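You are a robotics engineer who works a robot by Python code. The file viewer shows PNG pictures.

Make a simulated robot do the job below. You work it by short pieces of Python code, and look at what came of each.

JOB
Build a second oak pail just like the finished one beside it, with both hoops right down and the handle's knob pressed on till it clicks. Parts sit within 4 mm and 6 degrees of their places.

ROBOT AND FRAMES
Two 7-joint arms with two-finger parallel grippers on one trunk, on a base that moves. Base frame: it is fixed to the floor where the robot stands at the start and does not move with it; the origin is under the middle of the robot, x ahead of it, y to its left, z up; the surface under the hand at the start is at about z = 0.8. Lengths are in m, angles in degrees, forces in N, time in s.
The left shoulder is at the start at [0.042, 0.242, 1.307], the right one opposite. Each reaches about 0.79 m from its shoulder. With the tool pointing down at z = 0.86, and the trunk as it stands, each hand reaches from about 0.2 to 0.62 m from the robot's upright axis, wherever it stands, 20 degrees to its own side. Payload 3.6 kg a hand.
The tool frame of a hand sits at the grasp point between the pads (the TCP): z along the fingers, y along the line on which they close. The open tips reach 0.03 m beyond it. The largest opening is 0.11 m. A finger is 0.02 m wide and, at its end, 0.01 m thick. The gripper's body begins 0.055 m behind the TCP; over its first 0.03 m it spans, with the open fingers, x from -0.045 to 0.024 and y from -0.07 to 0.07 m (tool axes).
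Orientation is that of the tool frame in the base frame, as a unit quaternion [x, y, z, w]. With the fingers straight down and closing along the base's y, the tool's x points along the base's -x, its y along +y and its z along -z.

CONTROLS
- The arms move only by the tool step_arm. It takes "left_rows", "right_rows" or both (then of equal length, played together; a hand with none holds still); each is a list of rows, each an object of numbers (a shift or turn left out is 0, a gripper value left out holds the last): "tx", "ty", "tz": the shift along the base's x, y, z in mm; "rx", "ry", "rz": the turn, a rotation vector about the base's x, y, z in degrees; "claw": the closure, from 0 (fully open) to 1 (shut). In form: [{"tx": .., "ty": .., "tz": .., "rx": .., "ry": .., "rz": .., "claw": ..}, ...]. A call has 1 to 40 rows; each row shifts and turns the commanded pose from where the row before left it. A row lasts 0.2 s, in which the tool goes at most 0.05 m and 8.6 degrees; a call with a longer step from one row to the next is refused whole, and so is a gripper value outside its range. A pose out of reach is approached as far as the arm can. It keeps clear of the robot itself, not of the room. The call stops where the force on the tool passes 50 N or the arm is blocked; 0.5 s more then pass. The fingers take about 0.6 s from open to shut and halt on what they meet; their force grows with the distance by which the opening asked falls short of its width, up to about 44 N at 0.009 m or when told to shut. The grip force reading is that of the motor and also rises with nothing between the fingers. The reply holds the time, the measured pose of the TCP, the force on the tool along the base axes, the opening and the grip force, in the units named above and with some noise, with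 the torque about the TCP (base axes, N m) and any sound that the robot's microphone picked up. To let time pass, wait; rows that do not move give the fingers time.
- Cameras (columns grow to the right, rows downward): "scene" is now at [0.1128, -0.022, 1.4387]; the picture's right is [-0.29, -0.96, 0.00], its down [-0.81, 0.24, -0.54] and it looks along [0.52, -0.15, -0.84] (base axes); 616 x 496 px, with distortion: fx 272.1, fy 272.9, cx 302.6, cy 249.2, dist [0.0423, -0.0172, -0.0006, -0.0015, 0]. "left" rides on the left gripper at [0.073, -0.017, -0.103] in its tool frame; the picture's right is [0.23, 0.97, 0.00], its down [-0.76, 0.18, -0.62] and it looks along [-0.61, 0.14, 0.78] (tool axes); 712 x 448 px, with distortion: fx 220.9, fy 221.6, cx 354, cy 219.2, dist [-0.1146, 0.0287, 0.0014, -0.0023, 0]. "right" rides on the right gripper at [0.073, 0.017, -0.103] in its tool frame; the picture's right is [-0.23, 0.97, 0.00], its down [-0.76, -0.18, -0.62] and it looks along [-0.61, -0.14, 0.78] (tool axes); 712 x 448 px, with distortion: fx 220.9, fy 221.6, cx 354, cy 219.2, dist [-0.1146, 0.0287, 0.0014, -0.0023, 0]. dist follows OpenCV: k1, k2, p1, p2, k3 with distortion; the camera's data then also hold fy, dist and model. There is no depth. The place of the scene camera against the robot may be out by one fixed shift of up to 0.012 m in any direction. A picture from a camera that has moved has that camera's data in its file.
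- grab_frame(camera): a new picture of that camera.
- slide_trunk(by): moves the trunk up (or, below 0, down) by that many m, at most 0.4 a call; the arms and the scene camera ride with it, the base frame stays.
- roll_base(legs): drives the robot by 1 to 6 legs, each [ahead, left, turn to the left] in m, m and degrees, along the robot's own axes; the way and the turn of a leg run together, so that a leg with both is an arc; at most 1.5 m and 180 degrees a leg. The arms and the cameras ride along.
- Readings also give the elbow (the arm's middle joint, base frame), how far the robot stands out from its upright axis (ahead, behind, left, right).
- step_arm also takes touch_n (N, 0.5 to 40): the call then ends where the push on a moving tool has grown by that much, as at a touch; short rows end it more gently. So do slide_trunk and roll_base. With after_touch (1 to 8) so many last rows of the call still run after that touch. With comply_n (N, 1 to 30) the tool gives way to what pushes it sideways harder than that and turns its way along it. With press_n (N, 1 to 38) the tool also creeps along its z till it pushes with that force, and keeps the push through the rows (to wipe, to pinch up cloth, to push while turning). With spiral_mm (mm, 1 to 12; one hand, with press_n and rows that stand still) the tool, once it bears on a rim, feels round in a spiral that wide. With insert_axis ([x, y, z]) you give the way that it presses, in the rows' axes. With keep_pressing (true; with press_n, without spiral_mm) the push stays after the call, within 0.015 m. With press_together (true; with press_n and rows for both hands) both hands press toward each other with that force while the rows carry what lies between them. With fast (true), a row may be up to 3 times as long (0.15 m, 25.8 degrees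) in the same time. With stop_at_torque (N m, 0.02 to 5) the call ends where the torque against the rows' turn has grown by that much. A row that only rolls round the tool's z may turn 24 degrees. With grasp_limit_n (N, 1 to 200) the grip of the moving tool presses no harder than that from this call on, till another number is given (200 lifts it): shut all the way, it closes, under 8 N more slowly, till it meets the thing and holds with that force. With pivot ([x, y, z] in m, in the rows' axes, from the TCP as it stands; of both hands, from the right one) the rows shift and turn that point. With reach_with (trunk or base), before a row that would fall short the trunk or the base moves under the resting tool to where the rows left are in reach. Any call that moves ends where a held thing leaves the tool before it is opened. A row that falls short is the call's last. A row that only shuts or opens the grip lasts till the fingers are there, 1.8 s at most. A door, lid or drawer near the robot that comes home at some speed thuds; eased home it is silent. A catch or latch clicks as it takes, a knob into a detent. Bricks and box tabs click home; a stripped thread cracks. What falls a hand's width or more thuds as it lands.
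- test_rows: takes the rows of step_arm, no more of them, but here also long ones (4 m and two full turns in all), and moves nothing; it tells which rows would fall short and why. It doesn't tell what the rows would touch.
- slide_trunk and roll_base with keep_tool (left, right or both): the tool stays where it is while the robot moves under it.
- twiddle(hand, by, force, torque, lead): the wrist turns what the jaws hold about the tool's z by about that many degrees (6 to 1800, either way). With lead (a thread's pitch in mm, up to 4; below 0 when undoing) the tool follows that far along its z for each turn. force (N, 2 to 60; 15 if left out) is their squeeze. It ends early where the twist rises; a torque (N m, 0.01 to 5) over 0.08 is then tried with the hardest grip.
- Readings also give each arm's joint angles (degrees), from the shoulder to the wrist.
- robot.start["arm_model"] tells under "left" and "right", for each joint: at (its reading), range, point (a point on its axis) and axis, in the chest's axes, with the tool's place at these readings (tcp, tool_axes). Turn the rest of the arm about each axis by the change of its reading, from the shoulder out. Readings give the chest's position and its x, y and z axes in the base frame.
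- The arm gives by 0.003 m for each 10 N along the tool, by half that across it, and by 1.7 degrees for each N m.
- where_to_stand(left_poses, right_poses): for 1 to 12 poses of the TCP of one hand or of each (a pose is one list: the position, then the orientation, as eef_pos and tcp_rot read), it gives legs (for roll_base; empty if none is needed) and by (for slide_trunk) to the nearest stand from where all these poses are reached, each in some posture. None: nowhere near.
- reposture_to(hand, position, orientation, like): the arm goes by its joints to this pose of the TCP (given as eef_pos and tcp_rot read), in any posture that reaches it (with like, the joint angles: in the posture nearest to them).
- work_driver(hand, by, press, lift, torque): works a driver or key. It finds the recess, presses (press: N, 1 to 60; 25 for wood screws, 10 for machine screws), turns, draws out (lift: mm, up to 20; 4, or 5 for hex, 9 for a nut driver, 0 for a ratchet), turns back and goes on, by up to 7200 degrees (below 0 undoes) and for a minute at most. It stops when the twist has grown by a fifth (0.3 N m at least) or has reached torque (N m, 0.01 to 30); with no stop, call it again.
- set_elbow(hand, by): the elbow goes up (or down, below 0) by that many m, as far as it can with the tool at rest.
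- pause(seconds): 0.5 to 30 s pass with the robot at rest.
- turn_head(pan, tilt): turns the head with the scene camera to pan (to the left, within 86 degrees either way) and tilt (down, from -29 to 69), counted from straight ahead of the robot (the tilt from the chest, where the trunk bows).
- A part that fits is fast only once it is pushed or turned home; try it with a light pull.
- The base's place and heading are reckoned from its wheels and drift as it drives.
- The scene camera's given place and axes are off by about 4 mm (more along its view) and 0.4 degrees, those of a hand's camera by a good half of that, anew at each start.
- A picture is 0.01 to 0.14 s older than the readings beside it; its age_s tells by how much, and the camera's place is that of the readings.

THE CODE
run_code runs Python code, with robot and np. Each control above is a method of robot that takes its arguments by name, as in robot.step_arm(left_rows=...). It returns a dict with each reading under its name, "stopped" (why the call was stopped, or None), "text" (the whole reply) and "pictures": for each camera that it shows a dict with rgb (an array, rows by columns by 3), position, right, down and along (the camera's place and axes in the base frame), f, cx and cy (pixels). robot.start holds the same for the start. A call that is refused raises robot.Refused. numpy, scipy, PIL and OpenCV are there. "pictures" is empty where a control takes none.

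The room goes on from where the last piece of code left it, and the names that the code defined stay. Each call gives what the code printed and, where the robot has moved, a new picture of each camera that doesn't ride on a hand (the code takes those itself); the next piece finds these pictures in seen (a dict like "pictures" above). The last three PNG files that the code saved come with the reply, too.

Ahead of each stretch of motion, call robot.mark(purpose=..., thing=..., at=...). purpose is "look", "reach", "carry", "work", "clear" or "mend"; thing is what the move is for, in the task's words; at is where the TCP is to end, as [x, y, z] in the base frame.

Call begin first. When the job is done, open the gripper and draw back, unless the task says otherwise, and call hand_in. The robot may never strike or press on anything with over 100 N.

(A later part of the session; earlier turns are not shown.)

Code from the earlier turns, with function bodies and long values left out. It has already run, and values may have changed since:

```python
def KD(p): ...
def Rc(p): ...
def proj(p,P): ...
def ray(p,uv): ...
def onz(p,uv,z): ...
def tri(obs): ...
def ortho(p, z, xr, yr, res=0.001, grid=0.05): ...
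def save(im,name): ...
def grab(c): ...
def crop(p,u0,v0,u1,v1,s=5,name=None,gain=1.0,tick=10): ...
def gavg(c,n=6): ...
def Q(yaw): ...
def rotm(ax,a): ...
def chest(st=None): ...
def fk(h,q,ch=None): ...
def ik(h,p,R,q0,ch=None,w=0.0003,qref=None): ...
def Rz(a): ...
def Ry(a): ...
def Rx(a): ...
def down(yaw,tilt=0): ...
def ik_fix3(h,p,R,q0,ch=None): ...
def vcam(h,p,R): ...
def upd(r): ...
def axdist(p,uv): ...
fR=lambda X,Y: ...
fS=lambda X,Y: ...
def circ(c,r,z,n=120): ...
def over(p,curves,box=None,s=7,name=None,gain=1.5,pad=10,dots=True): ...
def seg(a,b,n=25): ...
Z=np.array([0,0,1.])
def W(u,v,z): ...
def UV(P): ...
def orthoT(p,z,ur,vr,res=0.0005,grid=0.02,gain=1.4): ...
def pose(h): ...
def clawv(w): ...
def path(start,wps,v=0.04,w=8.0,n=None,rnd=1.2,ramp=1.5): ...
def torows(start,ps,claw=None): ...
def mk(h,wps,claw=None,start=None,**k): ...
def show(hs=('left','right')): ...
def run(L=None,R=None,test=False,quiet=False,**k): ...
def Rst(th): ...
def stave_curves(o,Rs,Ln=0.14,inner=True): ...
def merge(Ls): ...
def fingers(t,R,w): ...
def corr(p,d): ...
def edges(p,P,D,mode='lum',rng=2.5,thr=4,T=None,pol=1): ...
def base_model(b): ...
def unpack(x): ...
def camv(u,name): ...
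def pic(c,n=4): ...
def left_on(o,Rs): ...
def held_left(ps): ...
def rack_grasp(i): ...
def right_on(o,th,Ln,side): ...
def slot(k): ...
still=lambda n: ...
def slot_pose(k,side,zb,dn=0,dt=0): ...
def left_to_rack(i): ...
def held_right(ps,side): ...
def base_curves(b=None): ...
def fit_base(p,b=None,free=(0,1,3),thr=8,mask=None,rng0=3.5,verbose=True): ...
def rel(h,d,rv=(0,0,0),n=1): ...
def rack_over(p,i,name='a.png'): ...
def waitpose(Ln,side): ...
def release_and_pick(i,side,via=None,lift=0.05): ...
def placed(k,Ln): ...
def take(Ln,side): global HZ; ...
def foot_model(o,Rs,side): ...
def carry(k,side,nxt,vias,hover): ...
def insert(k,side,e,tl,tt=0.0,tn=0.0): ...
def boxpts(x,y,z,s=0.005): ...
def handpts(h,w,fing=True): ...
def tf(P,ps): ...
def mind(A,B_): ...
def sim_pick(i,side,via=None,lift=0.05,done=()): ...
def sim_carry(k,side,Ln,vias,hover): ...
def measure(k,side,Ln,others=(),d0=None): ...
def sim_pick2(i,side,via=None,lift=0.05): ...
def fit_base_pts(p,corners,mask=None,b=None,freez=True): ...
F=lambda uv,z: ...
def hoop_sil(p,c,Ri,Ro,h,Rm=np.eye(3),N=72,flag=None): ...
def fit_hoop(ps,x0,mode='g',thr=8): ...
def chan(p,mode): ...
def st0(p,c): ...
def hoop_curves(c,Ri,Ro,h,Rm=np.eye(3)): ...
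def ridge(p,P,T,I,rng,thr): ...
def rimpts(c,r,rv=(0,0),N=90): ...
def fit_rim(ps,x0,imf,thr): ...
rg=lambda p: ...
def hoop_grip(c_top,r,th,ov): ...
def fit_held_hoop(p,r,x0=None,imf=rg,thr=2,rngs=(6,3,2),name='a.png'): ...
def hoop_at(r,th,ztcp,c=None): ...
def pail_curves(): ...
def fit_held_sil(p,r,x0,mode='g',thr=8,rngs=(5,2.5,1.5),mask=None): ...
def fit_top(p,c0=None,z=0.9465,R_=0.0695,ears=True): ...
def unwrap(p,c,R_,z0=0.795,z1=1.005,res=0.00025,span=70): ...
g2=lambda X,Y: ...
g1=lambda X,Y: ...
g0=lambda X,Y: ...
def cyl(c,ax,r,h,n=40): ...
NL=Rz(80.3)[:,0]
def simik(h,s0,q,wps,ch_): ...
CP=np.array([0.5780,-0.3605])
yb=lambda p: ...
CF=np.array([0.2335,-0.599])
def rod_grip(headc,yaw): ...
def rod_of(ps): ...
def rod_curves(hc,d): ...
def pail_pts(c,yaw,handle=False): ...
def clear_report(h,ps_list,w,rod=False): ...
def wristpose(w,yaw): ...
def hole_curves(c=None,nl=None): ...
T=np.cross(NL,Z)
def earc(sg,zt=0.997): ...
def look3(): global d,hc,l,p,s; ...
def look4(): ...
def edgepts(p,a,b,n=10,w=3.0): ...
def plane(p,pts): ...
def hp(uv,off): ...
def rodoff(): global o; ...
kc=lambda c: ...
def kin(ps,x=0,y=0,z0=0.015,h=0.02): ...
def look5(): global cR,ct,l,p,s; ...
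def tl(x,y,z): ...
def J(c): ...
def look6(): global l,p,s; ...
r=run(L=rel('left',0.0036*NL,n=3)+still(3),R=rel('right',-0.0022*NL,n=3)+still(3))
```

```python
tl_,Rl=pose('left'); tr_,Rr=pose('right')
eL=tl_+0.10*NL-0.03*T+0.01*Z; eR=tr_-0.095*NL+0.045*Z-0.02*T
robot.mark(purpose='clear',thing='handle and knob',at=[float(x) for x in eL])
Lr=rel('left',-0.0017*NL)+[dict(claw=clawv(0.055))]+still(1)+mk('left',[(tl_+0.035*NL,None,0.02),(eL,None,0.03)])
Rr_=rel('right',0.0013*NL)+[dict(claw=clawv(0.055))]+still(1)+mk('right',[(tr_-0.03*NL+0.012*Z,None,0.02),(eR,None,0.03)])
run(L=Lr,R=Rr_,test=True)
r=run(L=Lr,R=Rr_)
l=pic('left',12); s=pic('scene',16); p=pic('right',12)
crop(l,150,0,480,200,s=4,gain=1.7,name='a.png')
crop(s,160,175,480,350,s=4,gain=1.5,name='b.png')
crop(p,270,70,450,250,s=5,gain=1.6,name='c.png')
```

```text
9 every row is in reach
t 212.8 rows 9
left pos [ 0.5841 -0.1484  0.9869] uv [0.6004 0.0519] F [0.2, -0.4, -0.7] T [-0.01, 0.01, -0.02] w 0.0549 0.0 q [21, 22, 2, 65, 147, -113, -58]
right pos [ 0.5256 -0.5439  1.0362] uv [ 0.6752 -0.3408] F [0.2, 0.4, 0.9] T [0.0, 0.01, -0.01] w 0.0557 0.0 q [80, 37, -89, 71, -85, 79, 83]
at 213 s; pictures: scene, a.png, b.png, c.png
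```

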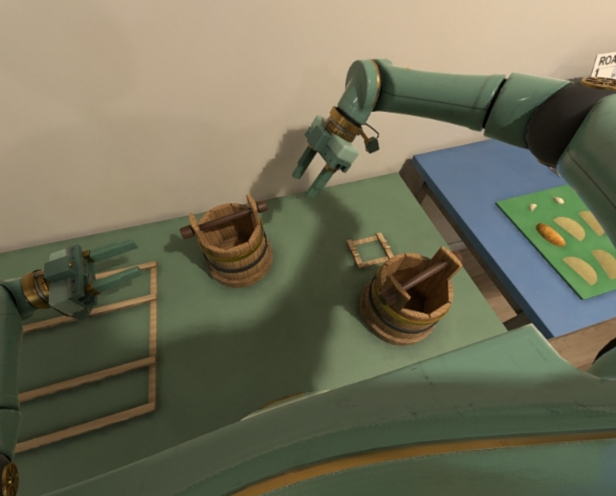

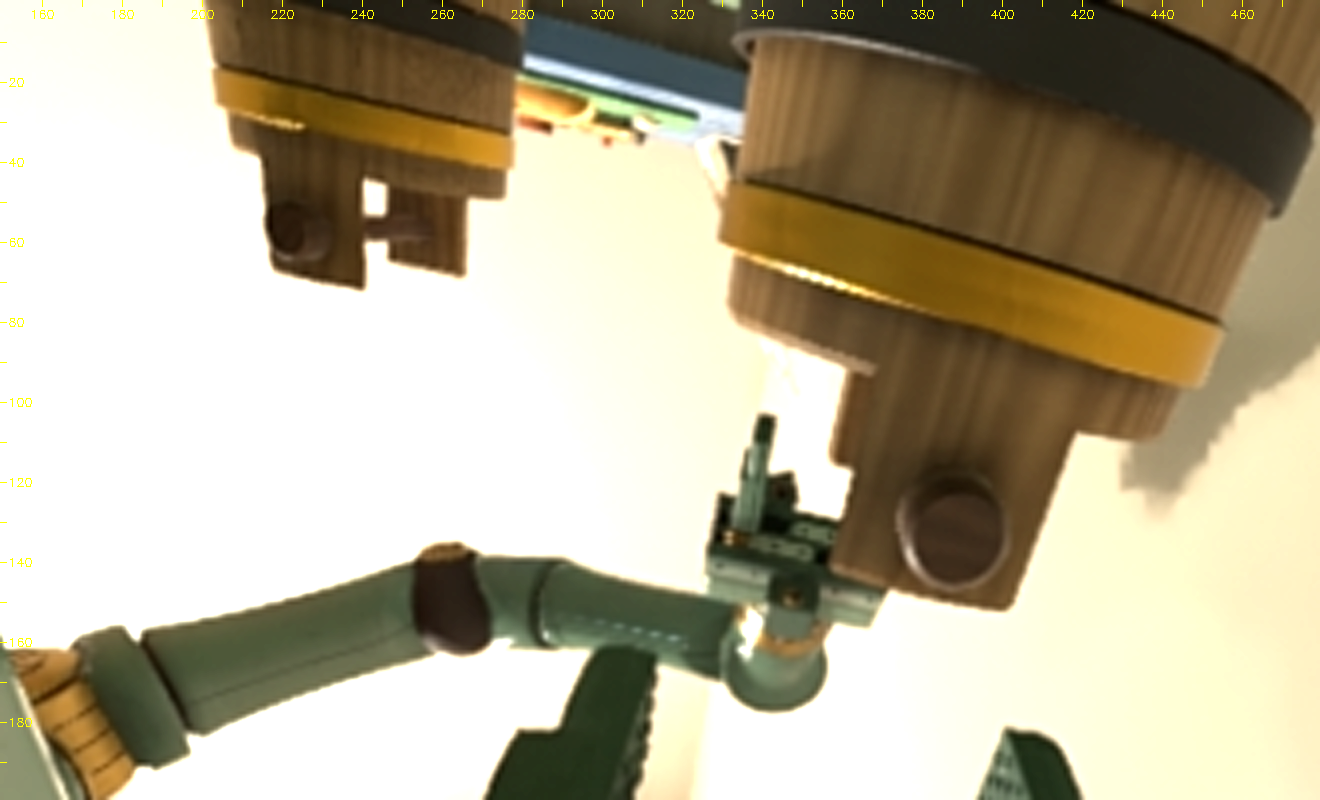

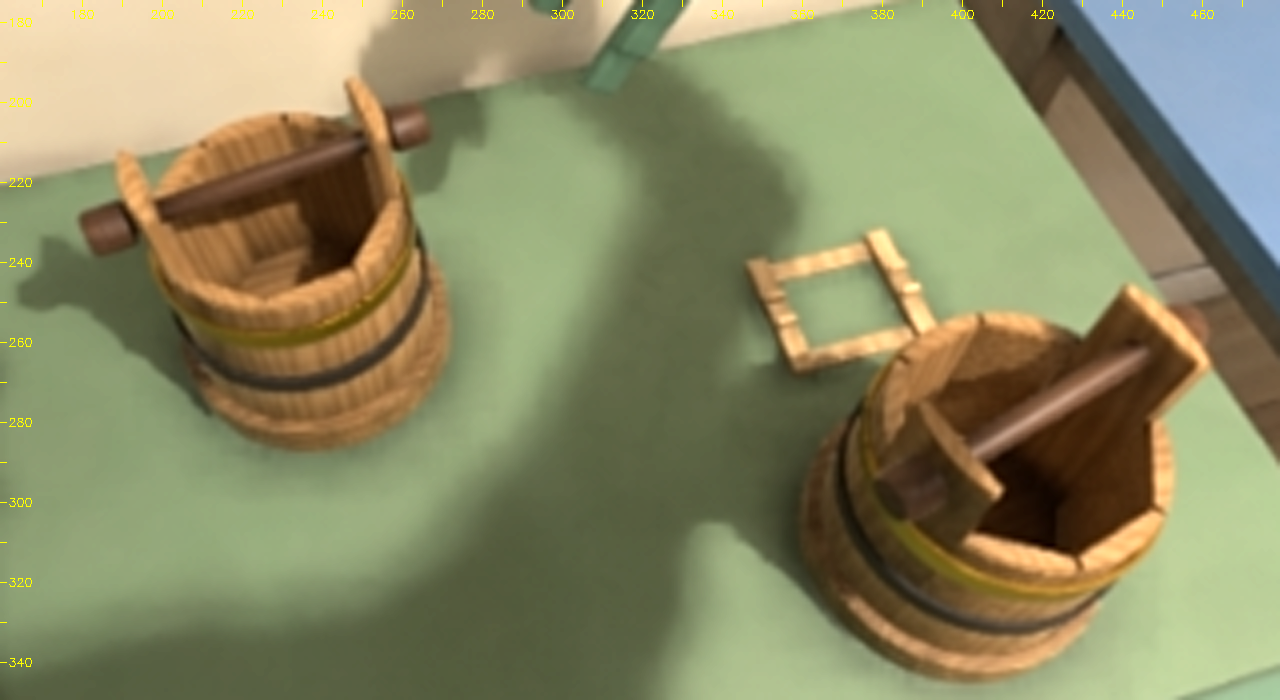

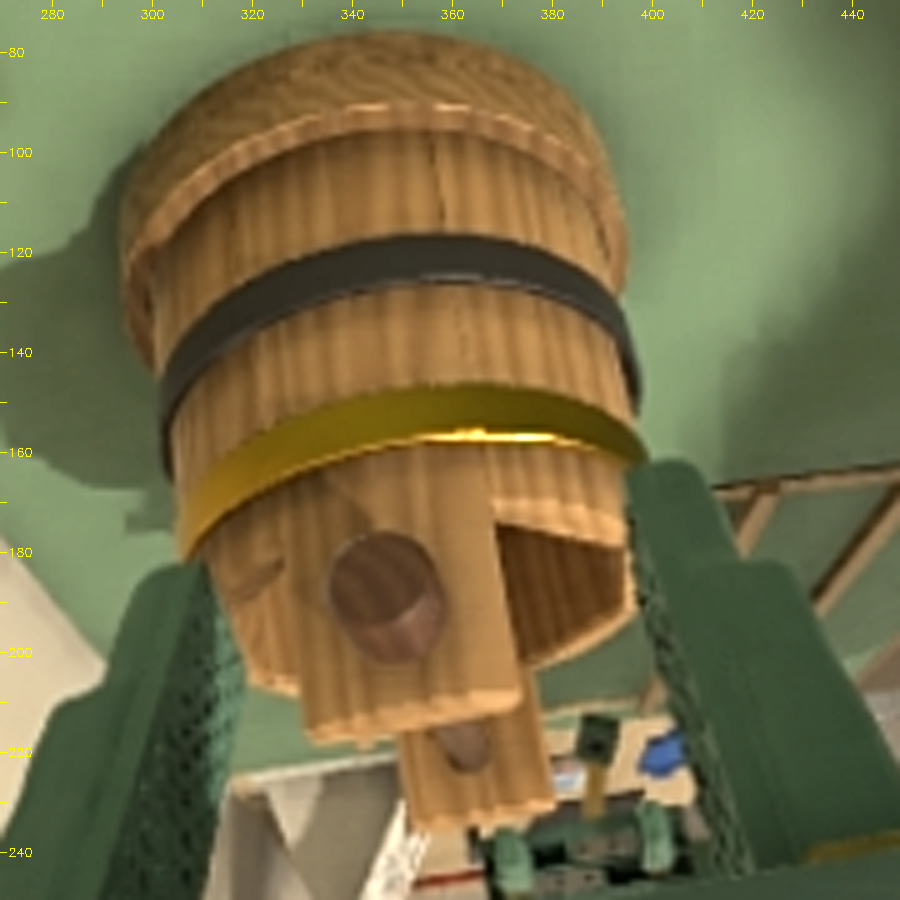

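```python
def full(c,yaw):
    n=Rz(yaw)[:,0]; h=np.r_[c[:2],0.9715]
    return [np.vstack([circ(c,0.0765,0.867),circ(c,0.0755,0.884)]),np.vstack([circ(c,0.0735,0.912),circ(c,0.0725,0.928)]),circ(c,0.069,0.947),np.vstack(cyl(h+0.0715*n,n,0.013,0.021)+cyl(h-0.0715*n,-n,0.013,0.021))]
a=over(s,full(np.array(CP),80.3),box=(172,185,282,295),s=7,gain=1.5)
kA=onz(s,(381.7,299.0),0.9715)[0]; print(kA, kA[:2]-np.array(CF)[:2], np.linalg.norm(kA[:2]-np.array(CF)[:2]))
yf=np.degrees(np.arctan2(*(kA[:2]-np.array(CF)[:2])[::-1]))
b=over(s,full(np.array(CF),yf),box=(357,238,467,348),s=7,gain=1.5)
save(np.hstack([a,b]),'a.png')
crop(s,172,188,274,246,s=14,gain=1.7,name='b.png')
```

```text
[ 0.2448 -0.5068  0.9715] [0.0113 0.0922] 0.09292389598354585
at 213 s; pictures: a.png, b.png
```

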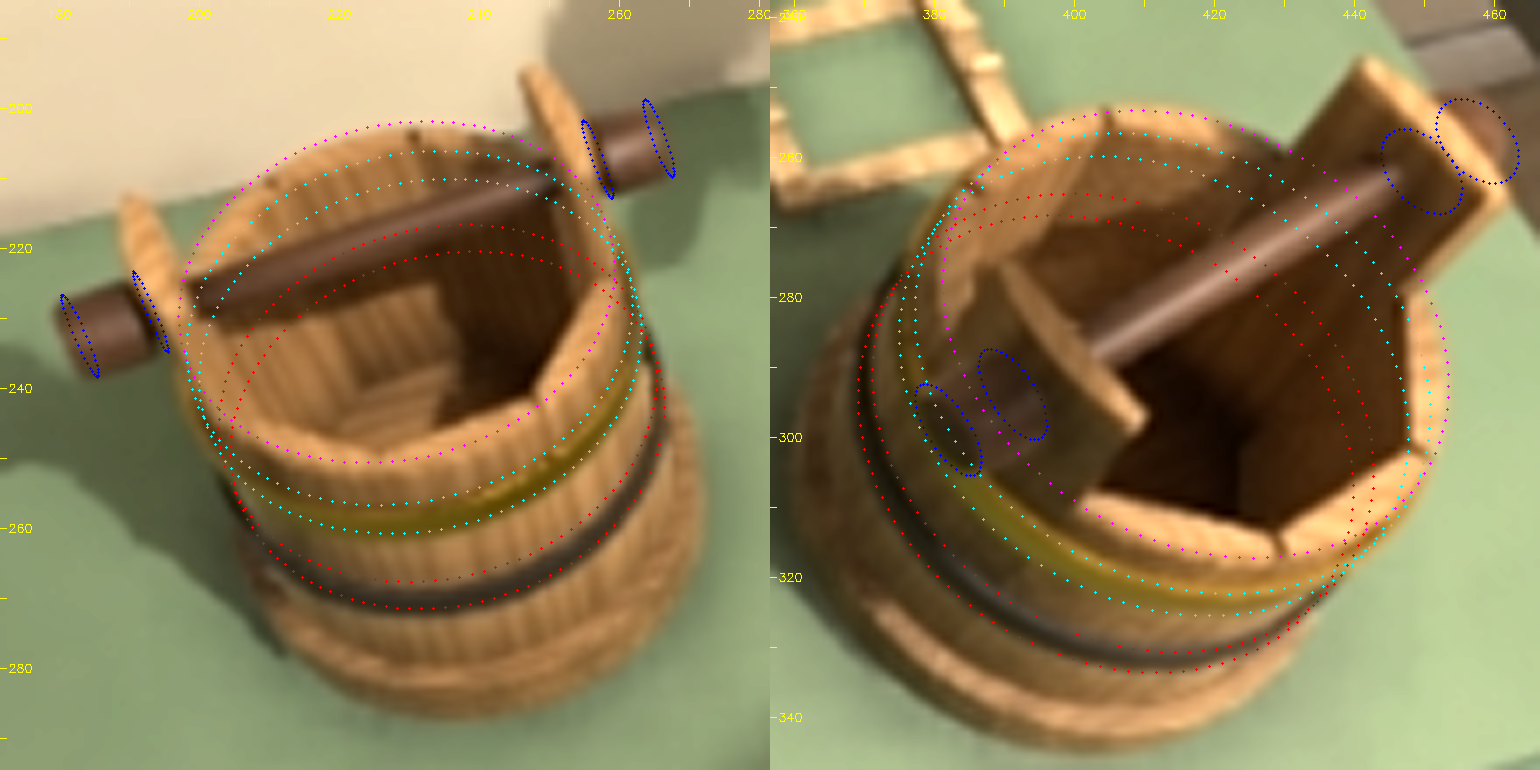

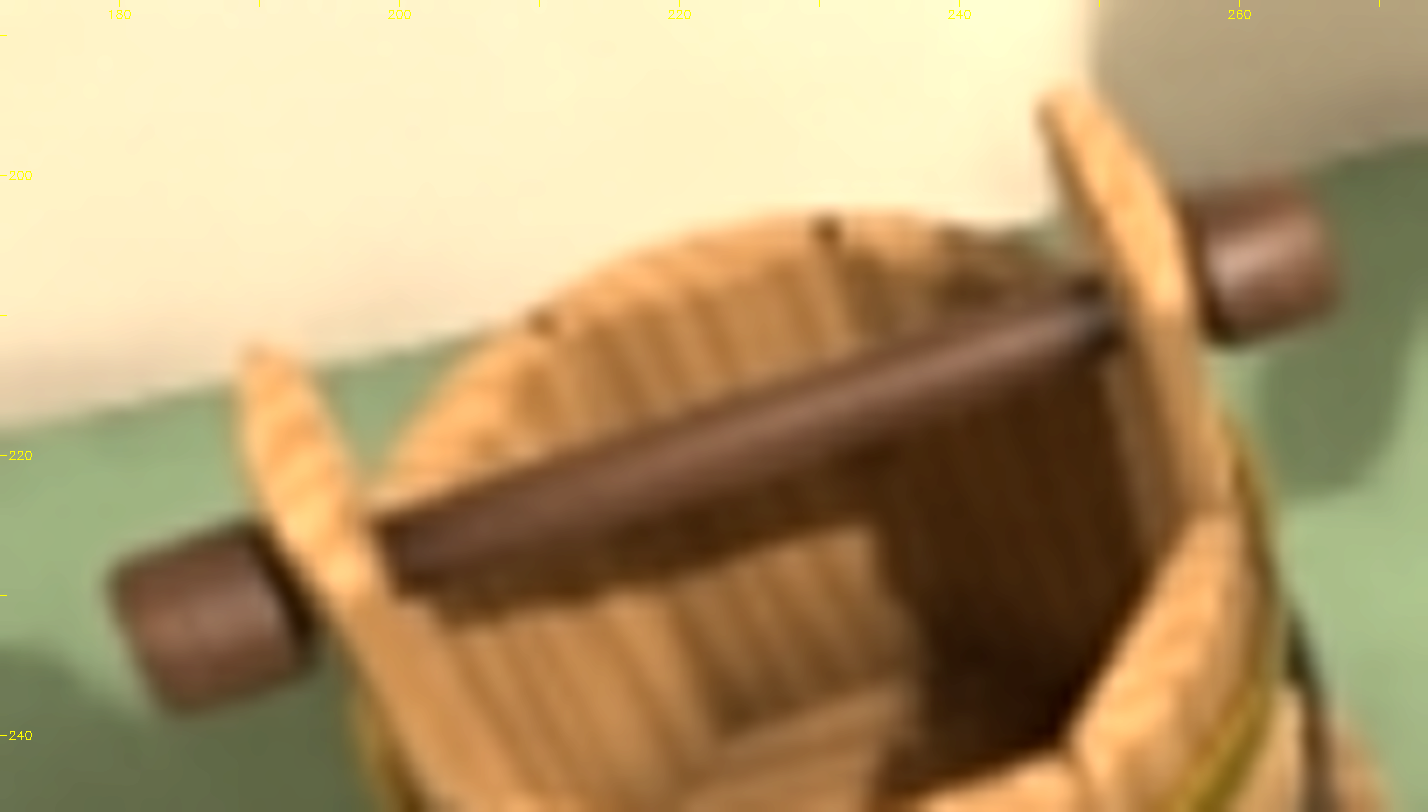

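```python
save(np.hstack([unwrap(l,np.array(CP),0.073),unwrap(l,np.array(CF),0.073),unwrap(p,np.array(CP)+[0.001,0.002],0.073),unwrap(s,np.array(CP),0.073),unwrap(s,np.array(CF)+[0.002,-0.001],0.073)]),'a.png')
```

```text
at 213 s; pictures: a.png
```

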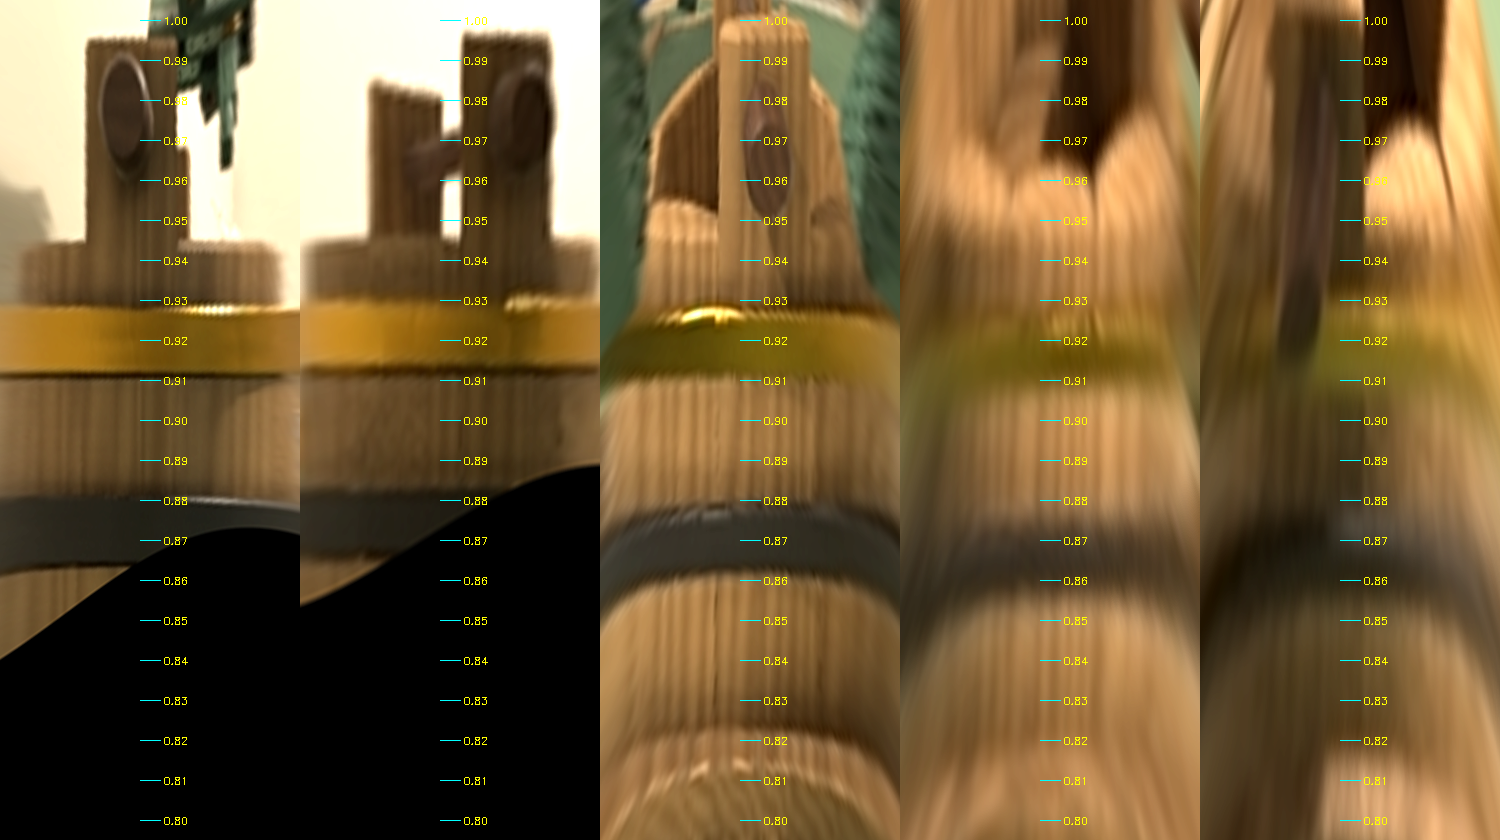

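Request:
hand_in()

```text
Handed in.
```

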